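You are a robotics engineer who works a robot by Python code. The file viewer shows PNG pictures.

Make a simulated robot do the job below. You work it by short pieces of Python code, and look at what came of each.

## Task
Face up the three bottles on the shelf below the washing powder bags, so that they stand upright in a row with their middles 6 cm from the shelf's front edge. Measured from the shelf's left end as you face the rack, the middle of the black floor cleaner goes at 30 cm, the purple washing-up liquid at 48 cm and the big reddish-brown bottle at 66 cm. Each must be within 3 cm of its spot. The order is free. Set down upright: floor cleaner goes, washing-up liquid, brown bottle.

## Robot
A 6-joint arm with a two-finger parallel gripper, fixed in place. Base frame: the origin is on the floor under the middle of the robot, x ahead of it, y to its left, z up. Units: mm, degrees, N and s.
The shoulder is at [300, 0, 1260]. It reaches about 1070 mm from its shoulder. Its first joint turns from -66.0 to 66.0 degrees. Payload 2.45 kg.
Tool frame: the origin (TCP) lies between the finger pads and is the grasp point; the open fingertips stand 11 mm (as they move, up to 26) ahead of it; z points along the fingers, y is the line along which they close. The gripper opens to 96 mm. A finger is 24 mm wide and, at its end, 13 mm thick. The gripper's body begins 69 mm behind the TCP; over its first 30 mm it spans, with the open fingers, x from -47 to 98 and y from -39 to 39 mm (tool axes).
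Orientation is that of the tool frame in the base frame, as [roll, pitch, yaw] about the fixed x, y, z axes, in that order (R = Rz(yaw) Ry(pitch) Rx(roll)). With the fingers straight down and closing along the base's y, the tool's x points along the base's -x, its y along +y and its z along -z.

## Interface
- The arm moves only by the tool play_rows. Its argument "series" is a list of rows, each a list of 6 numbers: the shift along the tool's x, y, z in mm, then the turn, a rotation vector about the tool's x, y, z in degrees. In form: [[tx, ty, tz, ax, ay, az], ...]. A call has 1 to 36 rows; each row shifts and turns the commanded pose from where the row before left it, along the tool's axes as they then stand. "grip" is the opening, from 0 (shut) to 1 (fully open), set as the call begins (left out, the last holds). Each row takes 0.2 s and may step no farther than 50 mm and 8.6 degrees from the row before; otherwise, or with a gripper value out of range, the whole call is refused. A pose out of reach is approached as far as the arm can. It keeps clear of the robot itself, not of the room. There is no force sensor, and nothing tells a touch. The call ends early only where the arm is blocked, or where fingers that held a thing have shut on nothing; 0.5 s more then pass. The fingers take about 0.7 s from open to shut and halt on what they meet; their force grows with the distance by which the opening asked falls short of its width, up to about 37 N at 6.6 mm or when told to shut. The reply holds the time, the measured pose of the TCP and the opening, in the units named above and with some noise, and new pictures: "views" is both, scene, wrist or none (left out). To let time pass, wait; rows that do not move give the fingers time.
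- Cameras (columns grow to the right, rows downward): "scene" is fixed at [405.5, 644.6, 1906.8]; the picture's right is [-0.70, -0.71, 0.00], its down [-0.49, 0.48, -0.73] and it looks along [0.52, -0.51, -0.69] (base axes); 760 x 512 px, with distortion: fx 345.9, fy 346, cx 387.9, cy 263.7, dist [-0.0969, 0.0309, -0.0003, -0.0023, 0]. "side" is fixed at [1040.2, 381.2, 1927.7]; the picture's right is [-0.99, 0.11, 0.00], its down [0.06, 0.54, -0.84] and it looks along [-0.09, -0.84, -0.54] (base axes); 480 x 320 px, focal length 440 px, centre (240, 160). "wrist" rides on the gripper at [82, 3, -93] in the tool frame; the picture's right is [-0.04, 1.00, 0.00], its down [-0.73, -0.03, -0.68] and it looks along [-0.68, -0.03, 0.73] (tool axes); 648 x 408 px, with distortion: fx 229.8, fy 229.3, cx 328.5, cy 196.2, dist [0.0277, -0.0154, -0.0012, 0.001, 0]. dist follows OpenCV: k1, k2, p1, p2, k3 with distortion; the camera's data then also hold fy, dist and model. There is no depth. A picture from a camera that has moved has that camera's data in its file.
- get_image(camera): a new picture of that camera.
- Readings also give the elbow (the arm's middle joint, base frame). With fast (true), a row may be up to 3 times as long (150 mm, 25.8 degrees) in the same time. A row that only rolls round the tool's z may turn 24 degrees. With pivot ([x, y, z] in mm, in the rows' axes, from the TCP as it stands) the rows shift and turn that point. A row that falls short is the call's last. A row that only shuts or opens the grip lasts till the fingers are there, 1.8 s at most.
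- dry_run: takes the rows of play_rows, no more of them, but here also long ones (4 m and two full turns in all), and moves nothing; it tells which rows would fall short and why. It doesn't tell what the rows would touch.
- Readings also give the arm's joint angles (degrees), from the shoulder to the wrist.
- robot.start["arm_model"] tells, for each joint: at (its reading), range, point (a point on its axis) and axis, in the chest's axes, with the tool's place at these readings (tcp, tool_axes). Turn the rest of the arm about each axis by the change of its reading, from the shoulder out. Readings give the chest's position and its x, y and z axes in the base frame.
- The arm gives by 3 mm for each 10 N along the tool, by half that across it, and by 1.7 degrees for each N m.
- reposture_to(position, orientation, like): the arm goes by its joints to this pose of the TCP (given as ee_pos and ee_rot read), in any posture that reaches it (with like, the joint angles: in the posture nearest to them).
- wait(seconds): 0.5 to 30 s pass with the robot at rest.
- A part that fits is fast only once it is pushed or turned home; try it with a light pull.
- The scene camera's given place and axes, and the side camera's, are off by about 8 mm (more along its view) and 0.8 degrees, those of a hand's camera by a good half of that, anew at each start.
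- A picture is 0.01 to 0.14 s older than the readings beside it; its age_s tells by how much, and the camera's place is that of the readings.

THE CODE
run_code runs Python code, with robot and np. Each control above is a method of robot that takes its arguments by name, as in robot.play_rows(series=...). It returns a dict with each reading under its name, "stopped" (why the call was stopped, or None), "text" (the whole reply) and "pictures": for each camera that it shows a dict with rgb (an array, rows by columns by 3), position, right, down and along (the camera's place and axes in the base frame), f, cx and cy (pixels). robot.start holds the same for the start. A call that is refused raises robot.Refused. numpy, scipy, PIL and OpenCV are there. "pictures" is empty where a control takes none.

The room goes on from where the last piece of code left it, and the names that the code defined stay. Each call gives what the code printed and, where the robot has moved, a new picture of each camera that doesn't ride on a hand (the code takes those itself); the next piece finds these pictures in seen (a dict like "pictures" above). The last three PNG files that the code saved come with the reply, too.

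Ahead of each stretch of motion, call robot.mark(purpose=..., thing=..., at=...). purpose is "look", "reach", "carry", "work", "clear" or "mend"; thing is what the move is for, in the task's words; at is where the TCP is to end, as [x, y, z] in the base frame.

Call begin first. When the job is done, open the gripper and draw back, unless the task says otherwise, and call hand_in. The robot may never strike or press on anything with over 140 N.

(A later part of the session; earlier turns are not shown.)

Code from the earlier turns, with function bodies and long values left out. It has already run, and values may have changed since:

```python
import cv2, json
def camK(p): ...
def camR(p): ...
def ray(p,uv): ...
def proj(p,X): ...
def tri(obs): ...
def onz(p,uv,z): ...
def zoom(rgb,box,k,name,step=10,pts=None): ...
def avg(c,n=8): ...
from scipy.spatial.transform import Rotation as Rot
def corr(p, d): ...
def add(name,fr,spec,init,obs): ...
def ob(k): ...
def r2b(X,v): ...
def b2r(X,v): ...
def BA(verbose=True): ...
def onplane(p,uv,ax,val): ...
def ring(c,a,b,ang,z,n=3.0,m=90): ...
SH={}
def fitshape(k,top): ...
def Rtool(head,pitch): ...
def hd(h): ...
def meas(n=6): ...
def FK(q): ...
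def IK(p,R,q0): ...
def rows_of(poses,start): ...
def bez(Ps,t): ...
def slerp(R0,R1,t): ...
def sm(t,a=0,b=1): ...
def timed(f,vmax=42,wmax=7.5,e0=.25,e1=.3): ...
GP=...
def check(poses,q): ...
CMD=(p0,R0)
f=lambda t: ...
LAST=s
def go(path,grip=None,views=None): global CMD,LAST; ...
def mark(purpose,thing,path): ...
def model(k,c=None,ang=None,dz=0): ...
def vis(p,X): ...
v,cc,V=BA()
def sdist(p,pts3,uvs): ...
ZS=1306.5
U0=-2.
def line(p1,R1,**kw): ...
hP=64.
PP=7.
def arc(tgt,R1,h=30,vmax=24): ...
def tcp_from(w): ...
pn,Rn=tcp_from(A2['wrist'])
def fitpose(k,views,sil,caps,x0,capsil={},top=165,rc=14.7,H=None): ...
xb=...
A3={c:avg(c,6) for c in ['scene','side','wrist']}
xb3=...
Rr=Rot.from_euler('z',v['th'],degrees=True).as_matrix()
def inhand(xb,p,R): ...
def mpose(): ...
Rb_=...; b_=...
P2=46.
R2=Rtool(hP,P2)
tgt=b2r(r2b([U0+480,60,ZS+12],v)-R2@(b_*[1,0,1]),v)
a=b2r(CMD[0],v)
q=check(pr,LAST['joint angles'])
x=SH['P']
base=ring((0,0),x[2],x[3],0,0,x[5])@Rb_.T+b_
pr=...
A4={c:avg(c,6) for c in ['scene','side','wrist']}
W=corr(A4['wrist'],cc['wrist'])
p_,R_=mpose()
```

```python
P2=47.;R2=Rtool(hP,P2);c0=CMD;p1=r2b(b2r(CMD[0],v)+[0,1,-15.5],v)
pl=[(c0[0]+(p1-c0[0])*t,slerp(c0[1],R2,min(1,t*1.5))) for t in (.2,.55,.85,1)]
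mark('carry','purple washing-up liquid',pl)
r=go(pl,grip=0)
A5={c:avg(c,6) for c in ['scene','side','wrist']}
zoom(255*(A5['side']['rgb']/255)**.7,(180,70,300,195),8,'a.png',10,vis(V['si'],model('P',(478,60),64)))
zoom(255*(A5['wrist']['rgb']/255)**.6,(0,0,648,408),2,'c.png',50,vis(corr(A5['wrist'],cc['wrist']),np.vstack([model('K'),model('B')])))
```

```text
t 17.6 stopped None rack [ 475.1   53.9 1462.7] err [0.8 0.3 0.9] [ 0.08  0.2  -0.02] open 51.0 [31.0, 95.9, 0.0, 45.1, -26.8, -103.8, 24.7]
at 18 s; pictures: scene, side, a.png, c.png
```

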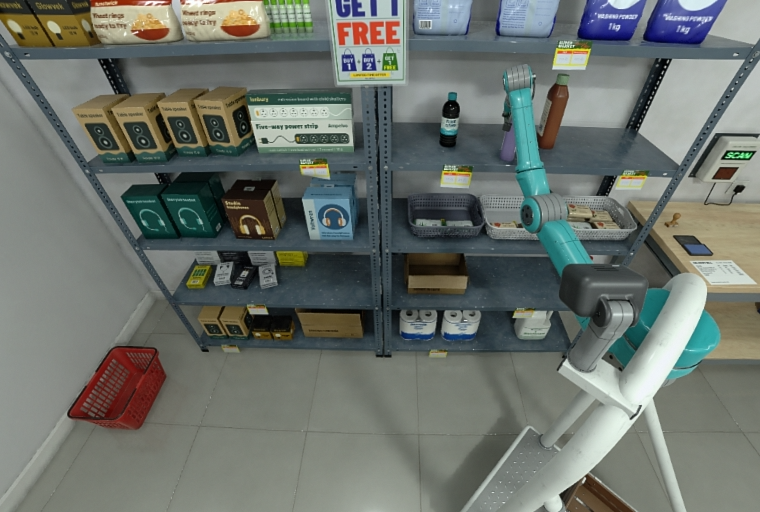

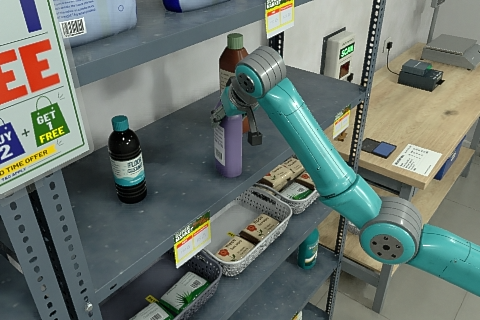

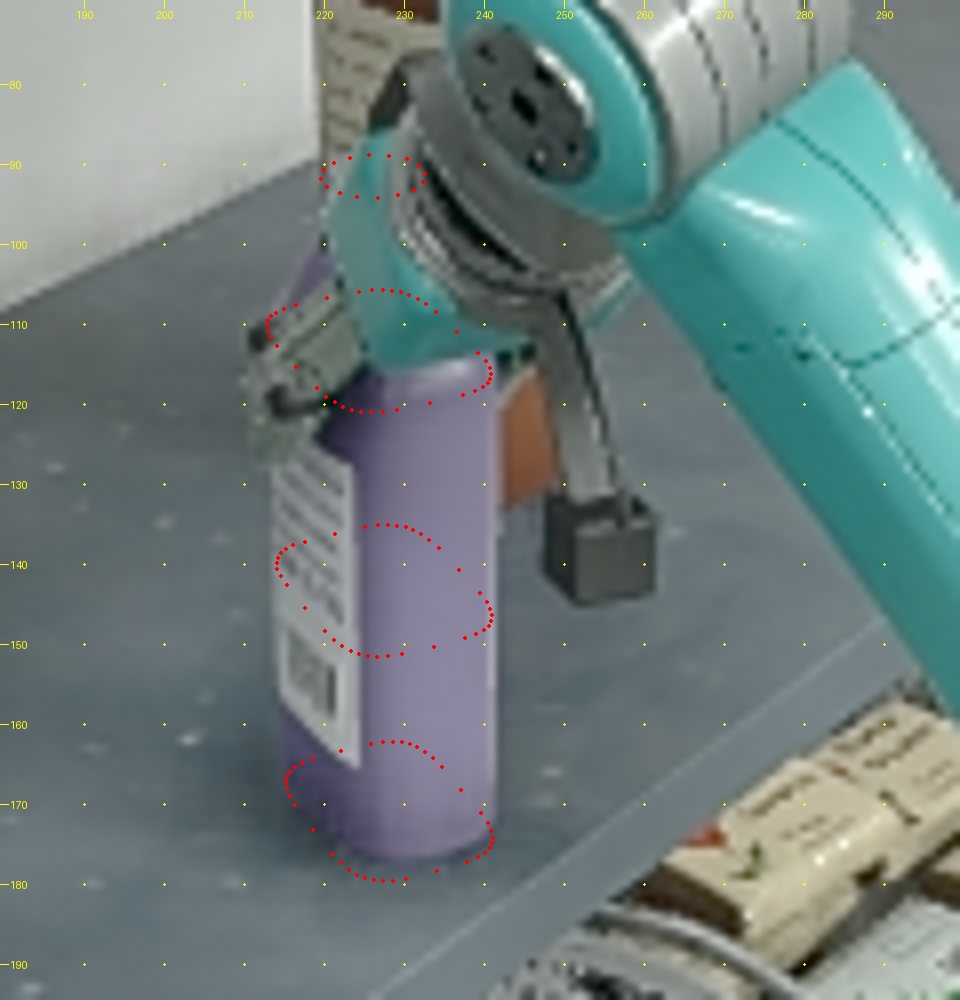

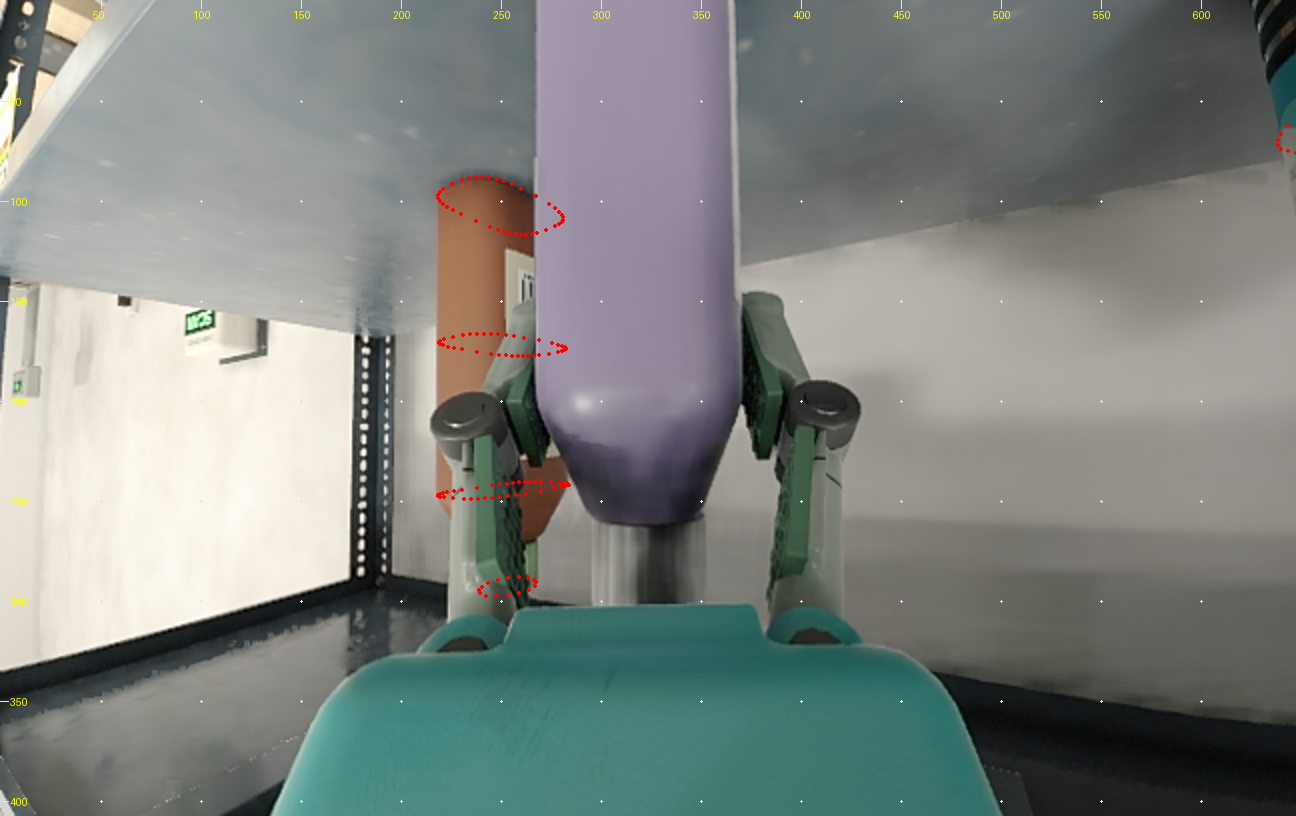

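```python
hK=98.;PK=15.;RK=Rtool(hK,PK);cK=np.array([262.8,166.5,ZS+108]);gK=cK-4*hd(hK);preK=gK-100*hd(hK)
a=b2r(CMD[0],v)+[0,0,-1.5];b=a-105*hd(hP)+[0,0,-12]
rel=[(r2b(a,v),R2)]*4+timed(lambda t:(r2b(a+(b-a)*t,v),Rtool(hP,P2+(32-P2)*sm(t,.1,1.3))),vmax=32,e0=.4,e1=.2)
Rb0=rel[-1][1]
ap=timed(lambda t:(r2b(bez([b,b+[-50,-25,-12],preK-90*hd(hK),preK],t),v),slerp(Rb0,RK,sm(t,-.15,.95)-sm(0,-.15,.95)*(1-t))),vmax=38,e0=.2,e1=.35)
check(rel+ap+[(r2b(gK,v),RK)],LAST['joint angles'])
d=robot.dry_run(series=rows_of(rel+ap+[(r2b(gK,v),RK),(r2b(gK+[0,0,25],v),RK)],CMD))['text'];print(d)
if 'would fall short' not in d:
    mark('clear','purple washing-up liquid',rel)
    r=go(rel,grip=1)
    A6={c:avg(c,4) for c in ['scene','side','wrist']}
    zoom(255*(A6['wrist']['rgb']/255)**.7,(0,0,648,408),2,'c.png',50,vis(corr(A6['wrist'],cc['wrist']),np.vstack([model('K'),model('P',(478,60),64)])))
```

```text
[ 474.   54. 1460.] [  31.   96.   -0.   45.  -27. -103.   25.] 0.0 clear 135 elbow [ 478. -357. 1345.]
[ 474.   54. 1460.] [  31.   96.   -0.   45.  -27. -103.   25.] 0.0 clear 135 elbow [ 478. -357. 1345.]
[ 474.   54. 1460.] [  31.   96.   -0.   45.  -27. -103.   25.] 0.0 clear 135 elbow [ 478. -357. 1345.]
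[ 474.   54. 1460.] [  31.   96.   -0.   45.  -27. -103.   25.] 0.0 clear 135 elbow [ 478. -357. 1345.]
[ 471.   47. 1459.] [  30.   95.    0.   47.  -27. -105.   25.] 0.0 clear 134 elbow [ 475. -357. 1337.]
[ 461.   26. 1457.] [  29.   91.    0.   55.  -29. -108.   23.] 0.0 clear 131 elbow [ 464. -356. 1311.]
[ 448.   -0. 1453.] [  27.   86.    0.   66.  -34. -110.   20.] 0.0 clear 128 elbow [ 445. -359. 1272.]
[ 435.  -27. 1450.] [  24.   81.    0.   76.  -39. -110.   18.] 0.0 clear 125 elbow [ 426. -366. 1235.]
[ 428.  -41. 1448.] [  23.   79.    0.   80.  -41. -109.   16.] 0.0 clear 124 elbow [ 416. -371. 1219.]
[ 419.  -45. 1446.] [  22.   78.    0.   81.  -40. -109.   16.] 0.0 clear 122 elbow [ 412. -374. 1212.]
[ 394.  -48. 1440.] [  21.   76.    0.   85.  -38. -106.   14.] 0.0 clear 118 elbow [ 402. -381. 1192.]
[ 367.  -44. 1434.] [  20.   73.    0.   88.  -34. -101.   13.] 0.0 clear 113 elbow [ 398. -387. 1173.]
[ 342.  -34. 1428.] [ 19.  71.   0.  89. -29. -96.  12.] 0.0 clear 107 elbow [ 397. -391. 1157.]
[ 317.  -15. 1422.] [ 20.  70.   0.  88. -23. -89.  10.] 0.0 clear 98 elbow [ 400. -393. 1145.]
[ 294.   14. 1417.] [ 20.  70.   0.  84. -18. -81.   9.] 0.0 clear 83 elbow [ 405. -391. 1144.]
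[ 282.   41. 1415.] [ 21.  71.   0.  78. -16. -76.   9.] 0.0 clear 54 elbow [ 408. -387. 1154.]
[ 278.   58. 1415.] [ 21.  72.  -0.  74. -16. -73.   9.] 0.0 clear 40 elbow [ 409. -384. 1164.]
[ 277.   64. 1414.] [ 21.  73.  -0.  73. -16. -72.   9.] 0.0 clear 36 elbow [ 410. -382. 1168.]
[ 263.  163. 1414.] [ 23.  86.  -0.  40. -17. -53.  14.] 0.0 clear 27 elbow [ 420. -368. 1272.]
every row is in reach
t 20.0 stopped None rack [ 428.3  -42.6 1447.4] err [-0.  -1.8 -0.9] [0.06 0.16 0.04] open 95.8 [22.9, 79.6, 0.0, 80.2, -40.9, -109.9, 16.1]
at 20 s; pictures: scene, side, c.png
```

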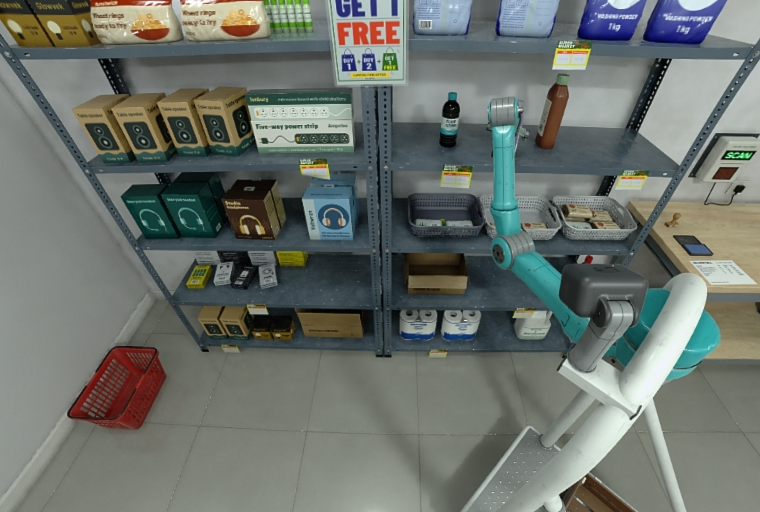

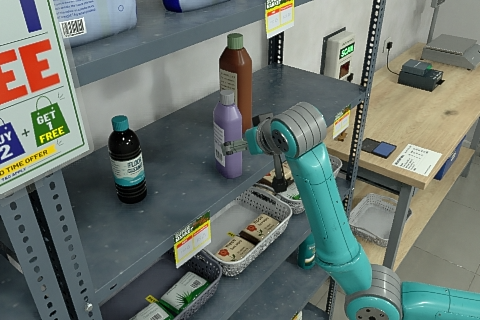

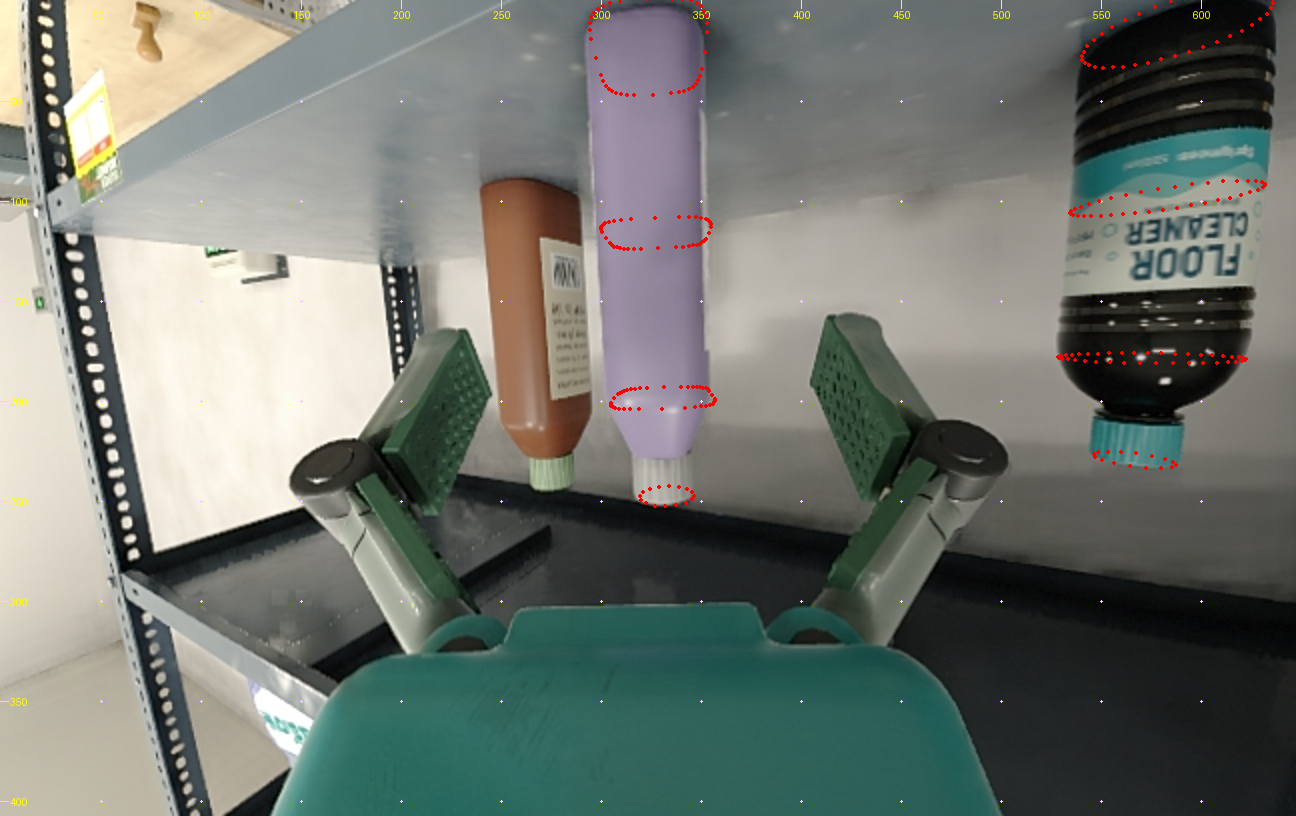

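```python
cK=np.array([261.5,165.5,ZS+109]);gK=cK-3*hd(hK);preK=gK-85*hd(hK)
b=b2r(CMD[0],v);Rb0=CMD[1]
def f(t):
    if t<.7:
        u=t/.7;return r2b(bez([b,b+[-60,-20,-12],preK-95*hd(hK),preK],u),v),slerp(Rb0,RK,1-(1-u)**1.4)
    return r2b(preK+(gK-preK)*(t-.7)/.3,v),RK
ap=timed(f,vmax=36,e0=.2,e1=.45)
check(ap,LAST['joint angles'])
d=robot.dry_run(series=rows_of(ap+[(r2b(gK+[0,0,25],v),RK)],CMD))['text'];print(d)
if 'would fall short' not in d:
    mark('reach','black floor cleaner',ap)
    r=go(ap,grip=1)
    if not r['stopped']:
        r=go([CMD],grip=0)
        GK={c:avg(c,4) for c in ['side','wrist']};GKp=mpose()
        zoom(255*(GK['wrist']['rgb']/255)**.7,(0,0,648,408),2,'a.png',50)
        zoom(GK['side']['rgb'],(80,90,230,240),6,'b.png',10,vis(V['si'],model('K')))
```

```text
[ 424.  -42. 1447.] [  22.   79.    0.   81.  -40. -109.   16.] 0.0 clear 123 elbow [ 415. -372. 1215.]
[ 410.  -45. 1445.] [  22.   77.   -0.   83.  -39. -107.   15.] 0.0 clear 122 elbow [ 410. -376. 1203.]
[ 386.  -45. 1439.] [  21.   75.   -0.   86.  -35. -104.   14.] 0.0 clear 118 elbow [ 403. -382. 1185.]
[ 357.  -37. 1433.] [ 20.  73.  -0.  88. -31. -99.  13.] 0.0 clear 112 elbow [ 398. -388. 1168.]
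[ 328.  -20. 1426.] [ 19.  71.  -0.  87. -27. -92.  12.] 0.0 clear 103 elbow [ 397. -391. 1156.]
[ 304.    4. 1421.] [ 20.  71.  -0.  84. -23. -86.  11.] 0.0 clear 97 elbow [ 399. -391. 1153.]
[ 287.   33. 1417.] [ 20.  72.  -0.  79. -19. -79.  10.] 0.0 clear 67 elbow [ 403. -388. 1158.]
[ 276.   66. 1416.] [ 21.  73.  -0.  72. -17. -72.  10.] 0.0 clear 36 elbow [ 409. -382. 1172.]
[ 271.   95. 1416.] [ 22.  76.  -0.  64. -16. -67.  10.] 0.0 clear 28 elbow [ 412. -376. 1194.]
[ 268.  119. 1416.] [ 22.  79.  -0.  57. -16. -63.  11.] 0.0 clear 28 elbow [ 415. -372. 1217.]
[ 265.  138. 1416.] [ 23.  82.  -0.  50. -16. -59.  12.] 0.0 clear 28 elbow [ 417. -370. 1238.]
[ 263.  152. 1416.] [ 23.  84.  -0.  45. -17. -56.  13.] 0.0 clear 28 elbow [ 418. -368. 1256.]
[ 262.  160. 1416.] [ 23.  86.  -0.  41. -17. -53.  14.] 0.0 clear 28 elbow [ 419. -368. 1269.]
[ 262.  163. 1416.] [ 23.  86.  -0.  40. -17. -53.  14.] 0.0 clear 28 elbow [ 420. -368. 1274.]
every row is in reach
t 23.2 stopped None rack [ 262.   161.9 1417.7] err [ 0.  -0.6  2.2] [ 0.16 -0.    0.12] open 95.8 [23.3, 86.0, 0.0, 41.3, -16.7, -53.8, 13.8]
t 24.5 stopped None rack [ 261.5  161.6 1416.3] err [-0.4 -0.9  0.8] [ 0.18 -0.   -0.06] open 65.2 [23.3, 85.9, 0.0, 41.4, -16.7, -53.8, 13.6]
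at 25 s; pictures: scene, side, a.png, b.png
```

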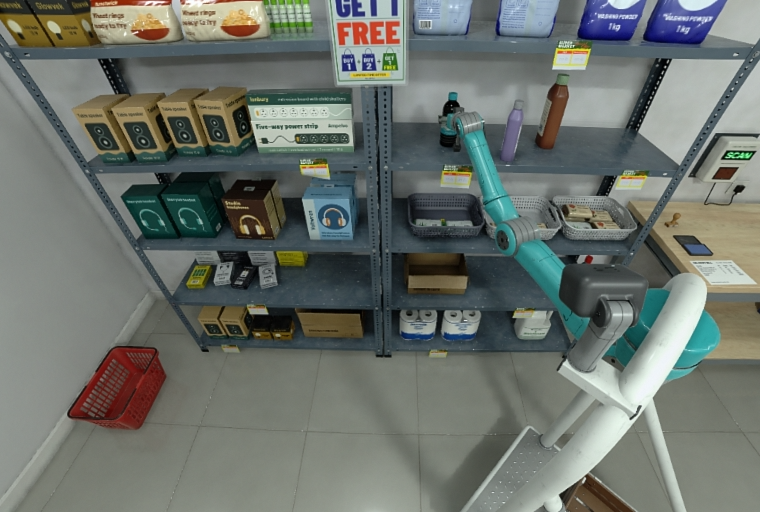

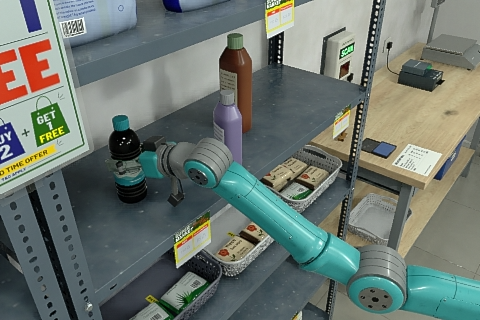

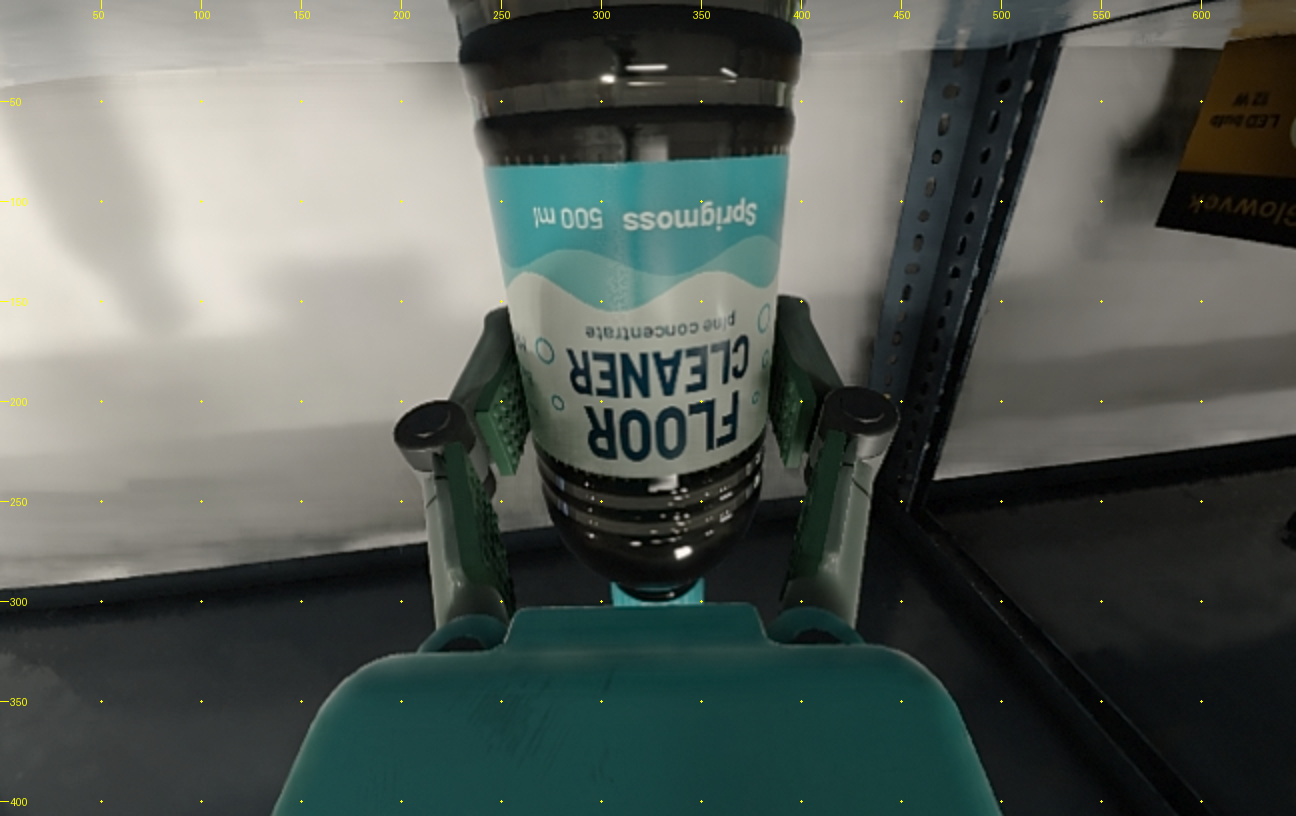

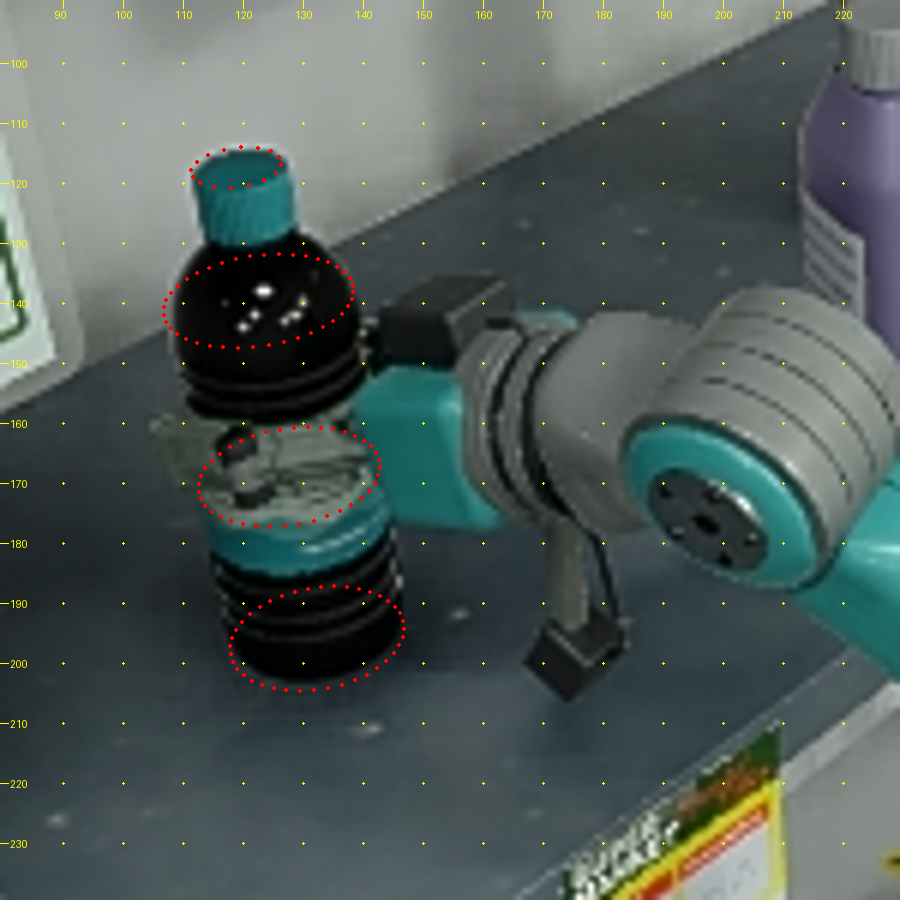

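```python
def slip(ref,now,box):
    g=lambda im:cv2.cvtColor(np.clip(im,0,255).astype(np.uint8),cv2.COLOR_RGB2GRAY).astype(np.float32)
    hp=lambda im:(lambda l:cv2.GaussianBlur(l,(0,0),1)-cv2.GaussianBlur(l,(0,0),5))(np.log(g(im)+15))
    x0,y0,x1,y1=box;m=cv2.matchTemplate(hp(now),hp(ref)[y0:y1,x0:x1],cv2.TM_CCOEFF_NORMED)
    _,sc,_,loc=cv2.minMaxLoc(m);d=(loc[0]-x0,loc[1]-y0);print('slip px',d,'score',round(sc,2))
    return np.hypot(*d)>3 or sc<.5
def carry(thing,g,tgt,R,R1,ref,box,down=True):
    up=[(r2b(g+[0,0,h],v),R) for h in (4,13,20)]
    mark('carry',thing,[(r2b(tgt,v),R1)])
    r=go(up,grip=0,views='wrist')
    if r['stopped'] or slip(ref,r['pictures']['wrist']['rgb'],box): return False
    a=g+[0,0,20]
    pc=timed(lambda t:(r2b(bez([a,a+(tgt-g)*.25+[0,0,8],tgt+[0,0,30],tgt+[0,0,10]],t),v),slerp(R,R1,sm(t))),vmax=24,e0=.35,e1=.45)
    r=go(pc,grip=0,views='wrist')
    if r['stopped'] or slip(ref,r['pictures']['wrist']['rgb'],box): return False
    if down:
        r=go([(r2b(tgt+[0,0,h],v),R1) for h in (6,2,-.5)],grip=0,views='wrist')
        if r['stopped'] or slip(ref,r['pictures']['wrist']['rgb'],box): return False
    return True
tK=np.array([U0+300,61,gK[2]])-3*hd(hK)
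ok=carry('black floor cleaner',gK,tK,RK,RK,GK['wrist']['rgb'],(280,150,375,245));print(ok)
zoom(255*(LAST['pictures']['wrist']['rgb']/255)**.7,(0,0,648,408),2,'a.png',50)
zoom(avg('side',4)['rgb'],(110,100,260,250),6,'b.png',10,vis(V['si'],model('K',(298,60))))
```

```text
t 25.5 stopped None rack [ 262.8  161.8 1437.3] err [ 0.9 -0.7  1.8] [ 0.08  0.2  -0.01] open 65.2 [23.3, 89.0, 0.0, 37.7, -16.8, -53.5, 13.9]
slip px (0, 0) score 0.99
t 27.6 stopped None rack [ 299.2   56.4 1427.3] err [ 0.7 -1.6  1.8] [ 0.08  0.2  -0.01] open 65.2 [23.0, 73.1, 0.0, 76.1, -14.2, -75.1, 7.5]
slip px (0, 0) score 0.99
t 28.4 stopped None rack [ 298.7   55.8 1416.6] err [ 0.3 -2.2  1.6] [ 0.18  0.1  -0.01] open 65.2 [22.9, 71.8, 0.0, 77.2, -14.3, -74.8, 7.6]
slip px (0, 0) score 0.99
True
at 28 s; pictures: scene, side, a.png, b.png
```

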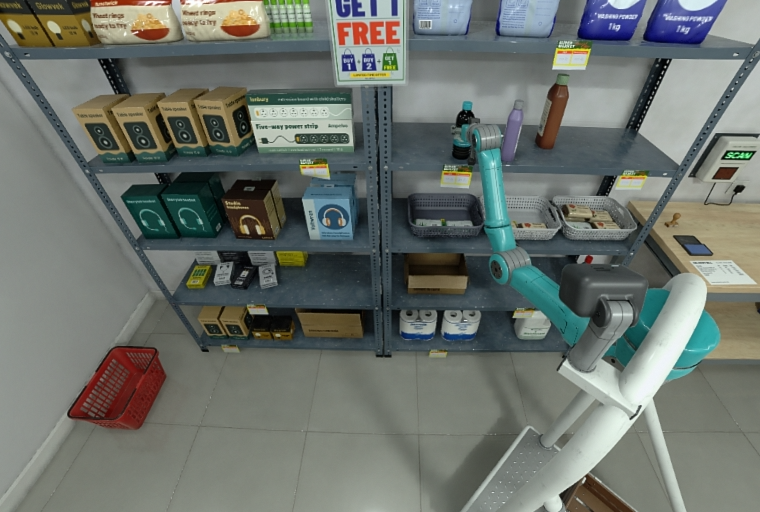

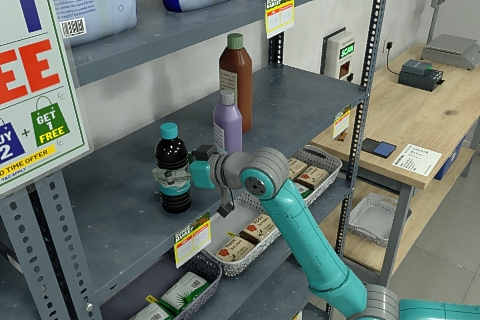

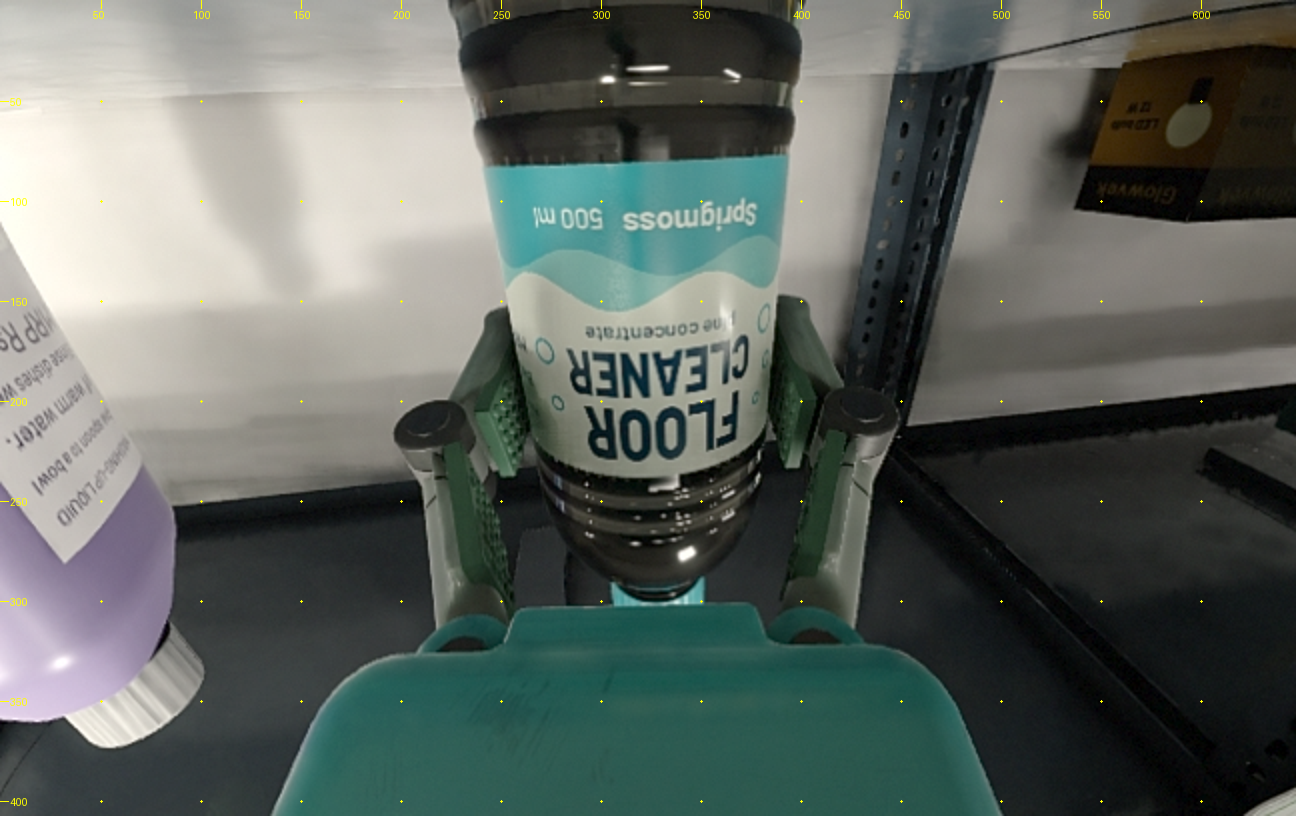

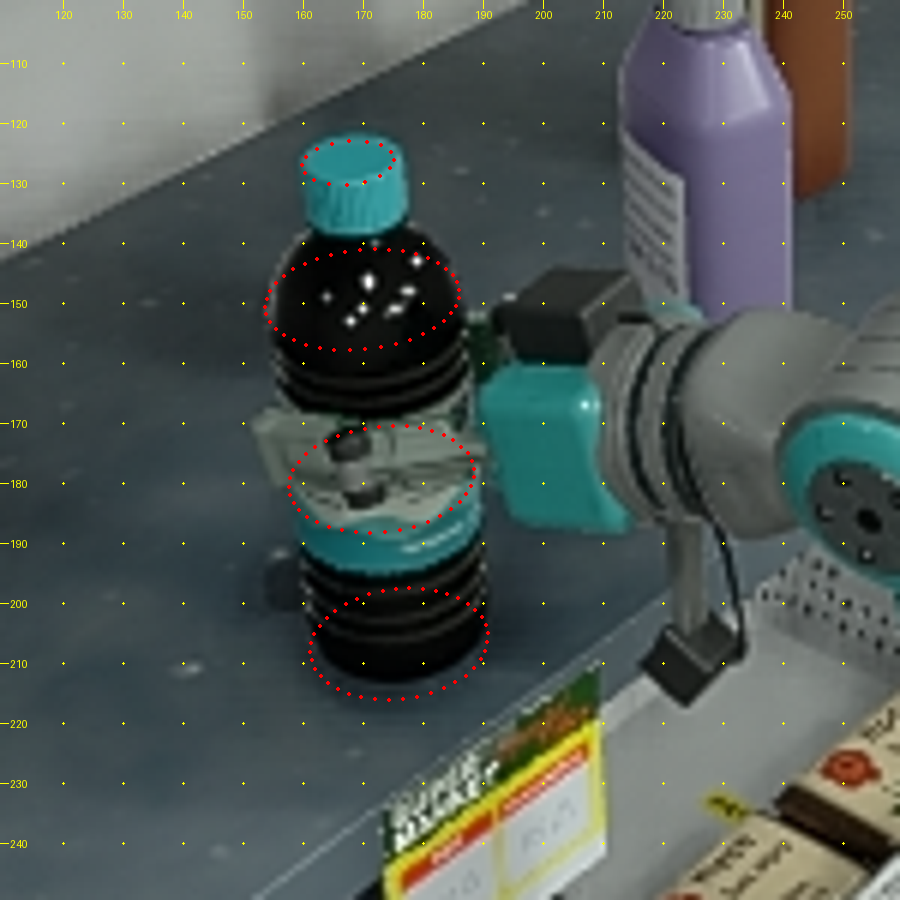

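```python
hB=92.;PB=8.;RB=Rtool(hB,PB);cB=np.array([664.8,188,ZS+136]);gB=cB-3*hd(hB);preB=gB-105*hd(hB)
a=b2r(CMD[0],v)+[0,0,-.7];b=a-95*hd(hK)+[6,0,8]
rel=[(r2b(a,v),RK)]*4+timed(lambda t:(r2b(bez([a,a-60*hd(hK)+[0,0,4],b],t),v),RK),vmax=32,e0=.4,e1=.2)
ap=timed(lambda t:(r2b(bez([b,b+[60,-35,6],[600,-70,gB[2]],preB-170*hd(hB),preB],t),v),slerp(RK,RB,sm(t,0,.8))),vmax=44,e0=.2,e1=.3)
check(rel+ap+[(r2b(gB,v),RB)],LAST['joint angles'])
FP=np.array([[0,y,z] for y,z in [(48,13),(62,13),(-48,13),(-62,13),(78,-30),(-78,-30)]],float)
def bclear(path,c,rad): return round(min(np.linalg.norm(b2r(FP@R.T+p,v)[:,:2]-c,axis=1).min() for p,R in path)-rad,1)
print('clear to black',bclear(ap,(298,60),34),'purple',bclear(rel+ap,(480,61),39))
d=robot.dry_run(series=rows_of(rel+ap+[(r2b(gB,v),RB),(r2b(gB+[0,0,25],v),RB)],CMD))['text'];print(d)
if 'would fall short' not in d and bclear(rel+ap,(480,61),39)>25:
    mark('clear','black floor cleaner',rel)
    r=go(rel,grip=1)
    if not r['stopped'] and r['opening']>90:
        mark('reach','big reddish-brown bottle',[(r2b(gB,v),RB)])
        r=go(ap,grip=1)
    A7={c:avg(c,4) for c in ['scene','side','wrist']}
    zoom(255*(A7['wrist']['rgb']/255)**.7,(0,0,648,408),2,'c.png',50,vis(corr(A7['wrist'],cc['wrist']),model('B')))
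```

```text
[ 298.   58. 1414.] [ 23.  72.   0.  76. -14. -74.   8.] 0.0 clear 39 elbow [ 421. -380. 1159.]
[ 298.   58. 1414.] [ 23.  72.   0.  76. -14. -74.   8.] 0.0 clear 39 elbow [ 421. -380. 1159.]
[ 298.   58. 1414.] [ 23.  72.   0.  76. -14. -74.   8.] 0.0 clear 39 elbow [ 421. -380. 1159.]
[ 298.   58. 1414.] [ 23.  72.   0.  76. -14. -74.   8.] 0.0 clear 39 elbow [ 421. -380. 1159.]
[ 299.   51. 1415.] [ 23.  71.   0.  78. -14. -75.   8.] 0.0 clear 45 elbow [ 420. -381. 1155.]
[ 303.   31. 1416.] [ 22.  70.  -0.  82. -15. -78.   7.] 0.0 clear 63 elbow [ 418. -385. 1144.]
[ 308.    4. 1418.] [ 22.  68.  -0.  88. -15. -82.   6.] 0.0 clear 88 elbow [ 416. -390. 1132.]
[ 314.  -23. 1421.] [ 21.  67.  -0.  93. -15. -86.   5.] 0.0 clear 99 elbow [ 414. -394. 1122.]
[ 318.  -36. 1422.] [ 21.  66.  -0.  96. -16. -88.   5.] 0.0 clear 102 elbow [ 413. -396. 1117.]
[ 325.  -40. 1423.] [ 22.  66.  -0.  97. -15. -88.   5.] 0.0 clear 103 elbow [ 417. -395. 1116.]
[ 346.  -47. 1425.] [ 23.  65.  -0. 100. -14. -90.   4.] 0.0 clear 106 elbow [ 429. -392. 1111.]
[ 384.  -55. 1428.] [ 26.  64.  -0. 103. -11. -92.   2.] 0.0 clear 112 elbow [ 451. -386. 1105.]
[ 426.  -61. 1431.] [ 30.  64.  -0. 106.  -8. -93.   1.] 0.0 clear 117 elbow [ 479. -380. 1099.]
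[ 469.  -64. 1433.] [ 34.  63.  -0. 109.  -5. -94.   1.] 0.0 clear 121 elbow [ 509. -375. 1095.]
[ 512.  -65. 1436.] [ 39.  63.  -0. 110.  -2. -94.   0.] 0.0 clear 124 elbow [ 540. -371. 1092.]
[ 556.  -63. 1438.] [ 43.  62.  -0. 111.   2. -93.  -0.] 0.0 clear 126 elbow [ 573. -370. 1090.]
[ 598.  -55. 1440.] [ 48.  62.  -0. 110.   5. -91.  -1.] 0.0 clear 126 elbow [ 604. -370. 1090.]
[ 636.  -36. 1442.] [ 51.  63.  -0. 106.   8. -87.  -2.] 0.0 clear 123 elbow [ 632. -370. 1093.]
[ 660.   -1. 1442.] [ 53.  64.  -0.  99.  10. -82.  -3.] 0.0 clear 93 elbow [ 646. -368. 1105.]
[ 667.   34. 1442.] [ 54.  66.  -0.  93.  11. -77.  -4.] 0.0 clear 65 elbow [ 649. -363. 1119.]
[ 669.   60. 1442.] [ 53.  68.  -0.  87.  11. -74.  -4.] 0.0 clear 49 elbow [ 648. -359. 1131.]
[ 669.   75. 1442.] [ 53.  69.  -0.  84.  10. -72.  -5.] 0.0 clear 45 elbow [ 646. -357. 1139.]
[ 669.   80. 1442.] [ 53.  69.  -0.  83.  10. -71.  -5.] 0.0 clear 45 elbow [ 646. -356. 1142.]
[ 665.  185. 1442.] [ 52.  80.  -0.  55.  11. -54.  -8.] 0.0 clear 45 elbow [ 637. -340. 1223.]
clear to black 62.5 purple 63.3
every row is in reach
t 31.6 stopped None rack [ 317.   -36.3 1422.9] err [-0.6 -0.2  0.6] [ 0.19 -0.   -0.08] open 95.3 [21.2, 66.2, 0.0, 96.2, -15.5, -88.1, 4.7]
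t 34.9 stopped None rack [ 670.5   80.4 1443. ] err [1.9 0.4 0.5] [0.07 0.2  0.11] open 95.3 [53.4, 69.7, 0.0, 83.1, 10.8, -71.4, -4.8]
at 35 s; pictures: scene, side, c.png
```

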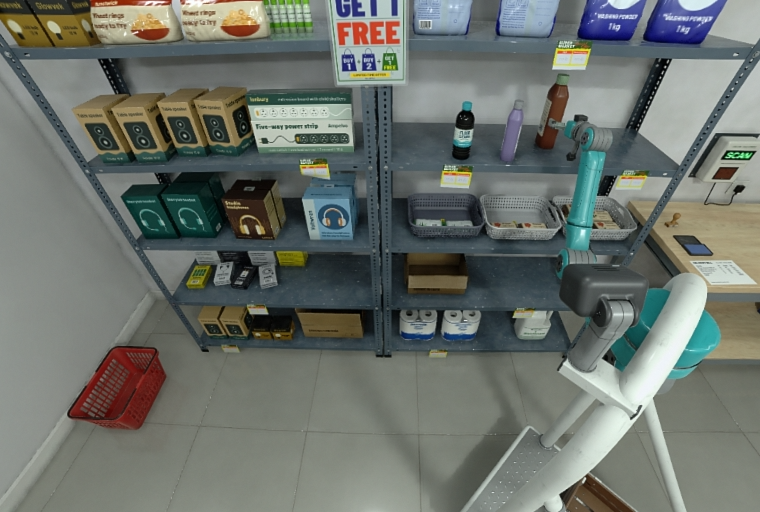

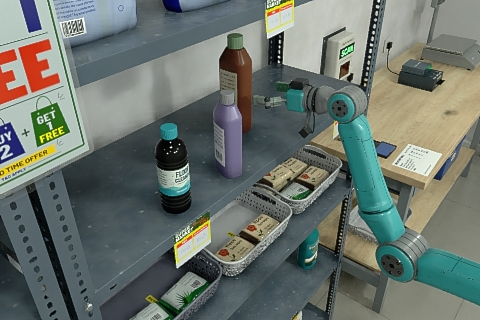

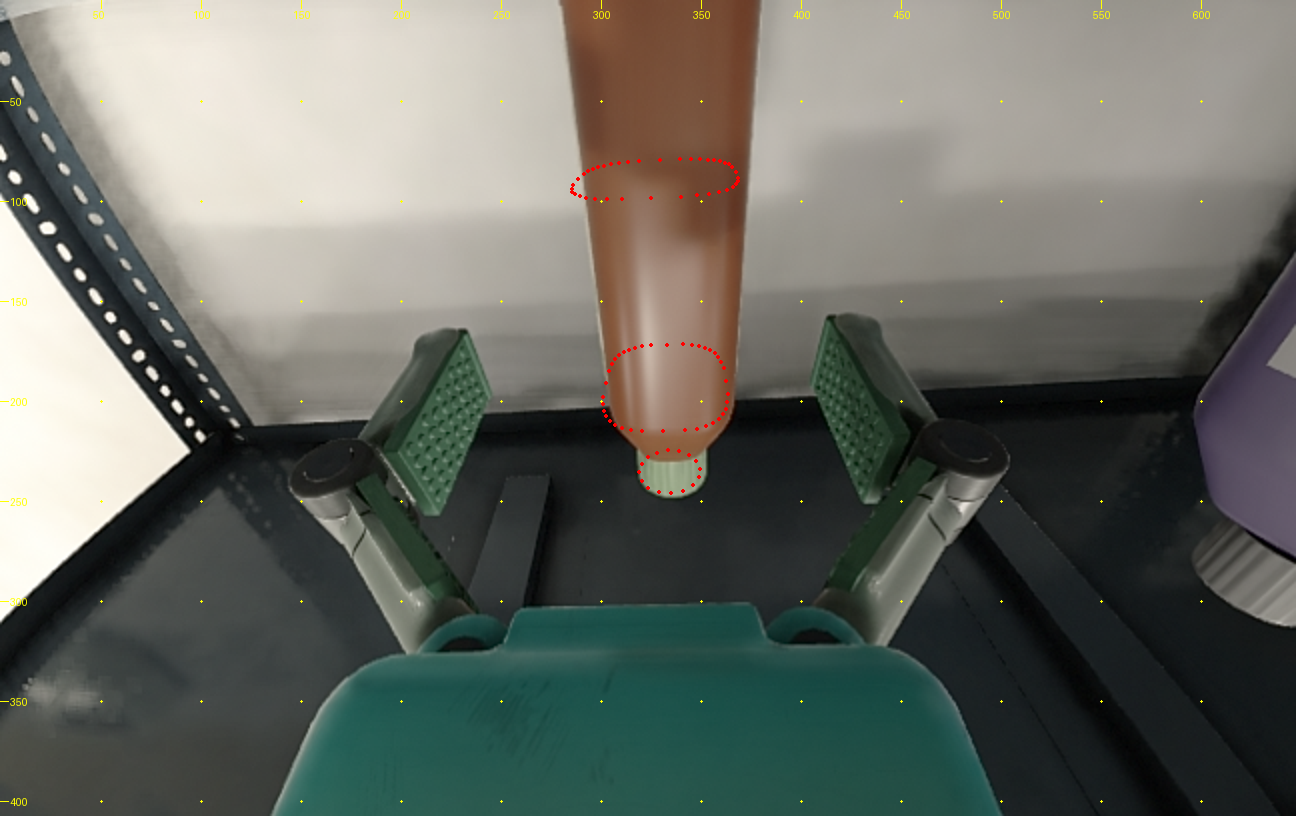

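```python
cB=np.array([661.8,187.5,ZS+136]);gB=cB-3*hd(hB)
a=b2r(CMD[0],v)
pin=timed(lambda t:(r2b(bez([a,gB-60*hd(hB),gB],t),v),RB),vmax=28,e0=.3,e1=.5)
mark('reach','big reddish-brown bottle',pin)
r=go(pin,grip=1)
if not r['stopped']:
    r=go([CMD],grip=0)
GB={c:avg(c,4) for c in ['side','wrist','scene']};GBp=mpose()
zoom(255*(GB['wrist']['rgb']/255)**.7,(0,0,648,408),2,'a.png',50)
zoom(GB['side']['rgb'],(190,15,330,155),6,'b.png',10,vis(V['si'],model('B')))
```

```text
t 37.3 stopped None rack [ 663.6  184.1 1443. ] err [ 1.7 -0.4  0.5] [0.07 0.2  0.11] open 95.3 [51.8, 80.0, 0.0, 55.9, 10.5, -54.5, -7.3]
t 38.7 stopped None rack [ 663.3  184.4 1444.7] err [ 1.4 -0.1  2.2] [-0.03 -0.    0.09] open 64.4 [51.7, 79.9, 0.0, 56.0, 10.6, -54.3, -7.3]
at 39 s; pictures: scene, side, a.png, b.png
```

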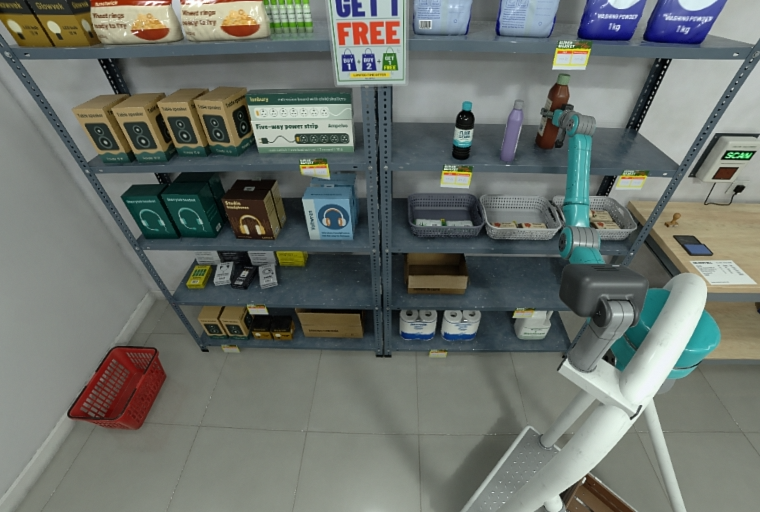

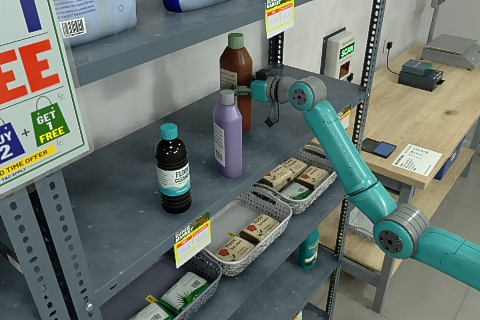

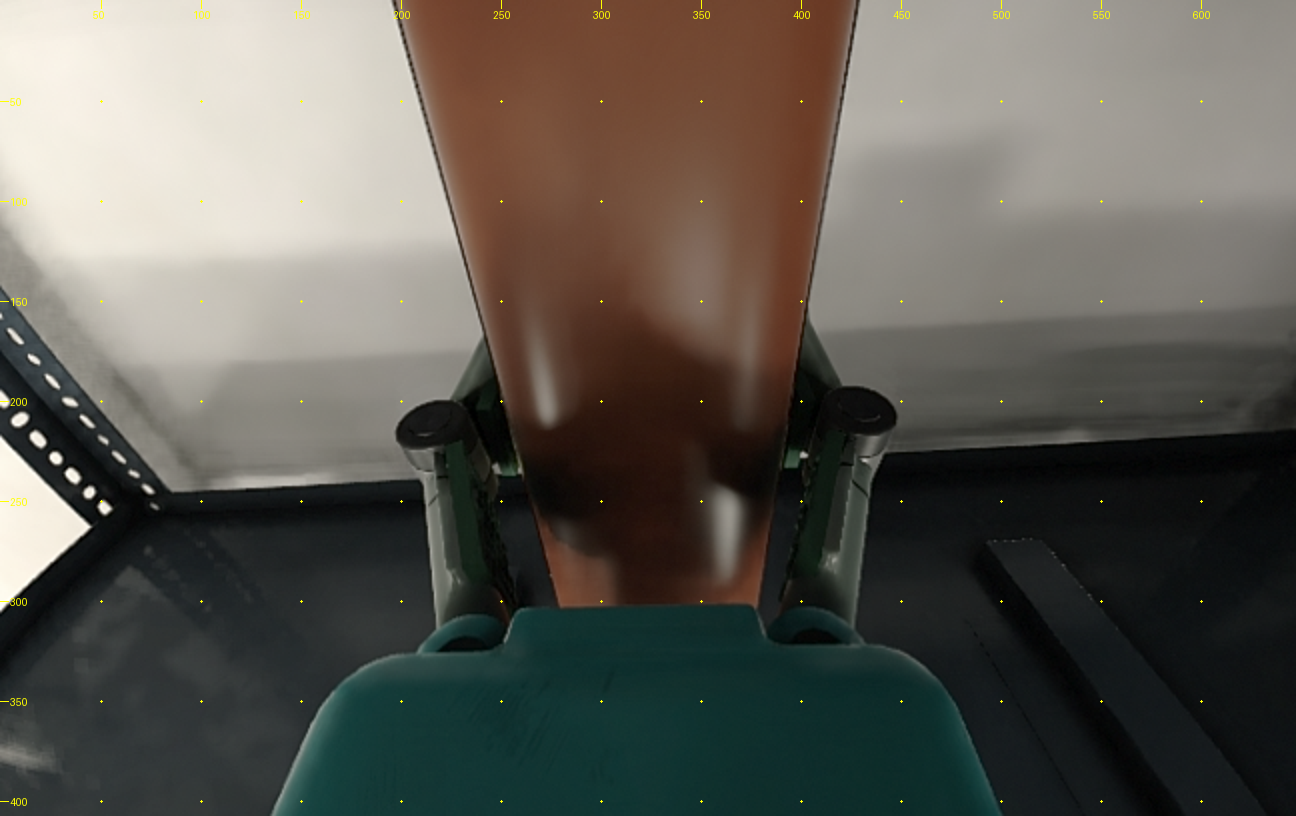

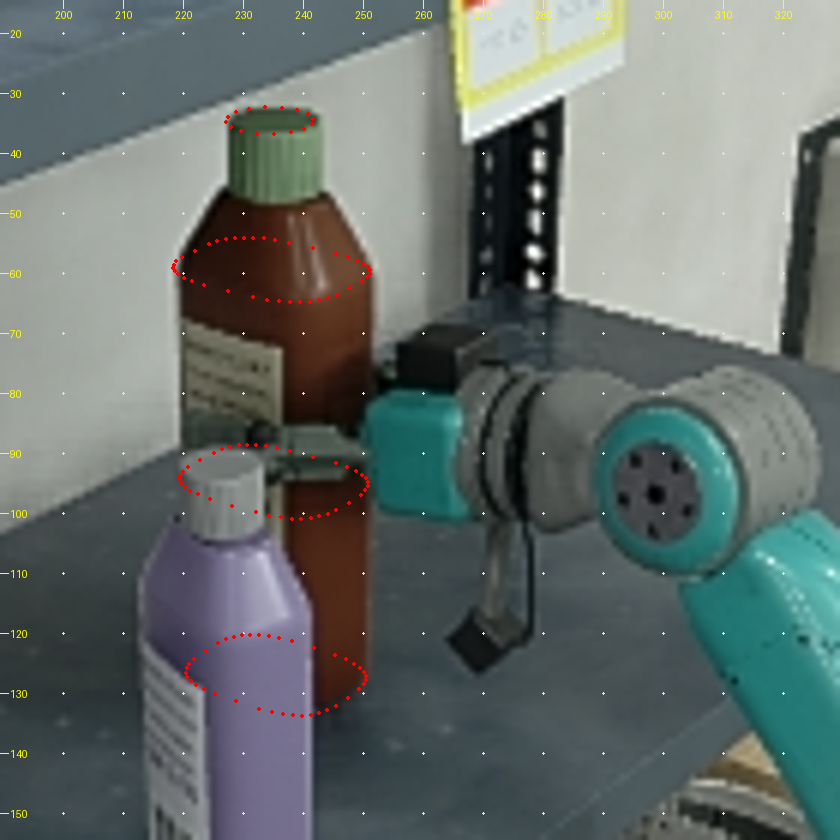

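```python
cap0=r2b([v['capB.0'],v['capB.1'],v['capB.2']-14],v)
tm=GB['side']['rgb'][35:58,228:243].astype(np.float32)
def capslip(r):
    X=cap0+np.array(r['ee_pos'])-GBp[0];d=proj(V['si'],X)[0]-proj(V['si'],cap0)[0]
    x,y=int(round(228+d[0])),int(round(35+d[1]));w=14
    m=cv2.matchTemplate(r['pictures']['side']['rgb'][y-w:y+23+w,x-w:x+15+w].astype(np.float32),tm,cv2.TM_SQDIFF_NORMED)
    sc,_,loc,_=cv2.minMaxLoc(m);e=np.array(loc)-w;print('cap off px',e,round(sc,3));return np.hypot(*e)>3
tB=np.array([U0+660-1,61,gB[2]])-3*hd(hB)
mark('carry','big reddish-brown bottle',[(r2b(tB,v),RB)])
ok=False
r=go([(r2b(gB+[0,0,h],v),RB) for h in (4,13,20)],grip=0,views='both')
if 'side' not in r['pictures']: r['pictures'].update(robot.get_image(camera='side')['pictures'])
if not(r['stopped'] or capslip(r)):
    a=gB+[0,0,20]
    pc=timed(lambda t:(r2b(bez([a,a+(tB-gB)*.25+[0,0,6],tB+[0,0,28],tB+[0,0,12]],t),v),RB),vmax=24,e0=.35,e1=.45)
    r=go(pc,grip=0);r['pictures'].update(robot.get_image(camera='side')['pictures'])
    if not(r['stopped'] or capslip(r)):
        r=go([(r2b(tB+[0,0,h],v),RB) for h in (8,3.5,1,-.5)],grip=0);r['pictures'].update(robot.get_image(camera='side')['pictures'])
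        ok=not capslip(r)
print(ok)
A8={c:avg(c,4) for c in ['side','wrist']}
zoom(255*(A8['wrist']['rgb']/255)**.7,(0,0,648,408),2,'a.png',50)
zoom(A8['side']['rgb'],(210,15,360,165),6,'b.png',10,vis(V['si'],model('B',(658,60),92)))
```

```text
t 39.8 stopped None rack [ 663.5  183.3 1463.2] err [ 1.6 -1.2  0.7] [-0.13  0.1   0.1 ] open 64.4 [51.8, 82.0, 0.0, 54.4, 10.5, -55.0, -7.2]
cap off px [0 0] 0.044
t 42.0 stopped None rack [ 657.5   56.9 1456.4] err [ 0.3 -1.1  1.9] [0.07 0.1  0.11] open 64.4 [52.6, 69.5, 0.0, 87.6, 9.8, -75.4, -3.7]
cap off px [0 0] 0.042
t 43.1 stopped None rack [ 658.4   56.9 1444.3] err [ 1.3 -1.1  2.3] [-0.03  0.1   0.14] open 64.4 [52.7, 68.1, 0.0, 88.5, 9.9, -74.8, -3.8]
cap off px [-1  0] 0.051
True
at 43 s; pictures: scene, side, a.png, b.png
```

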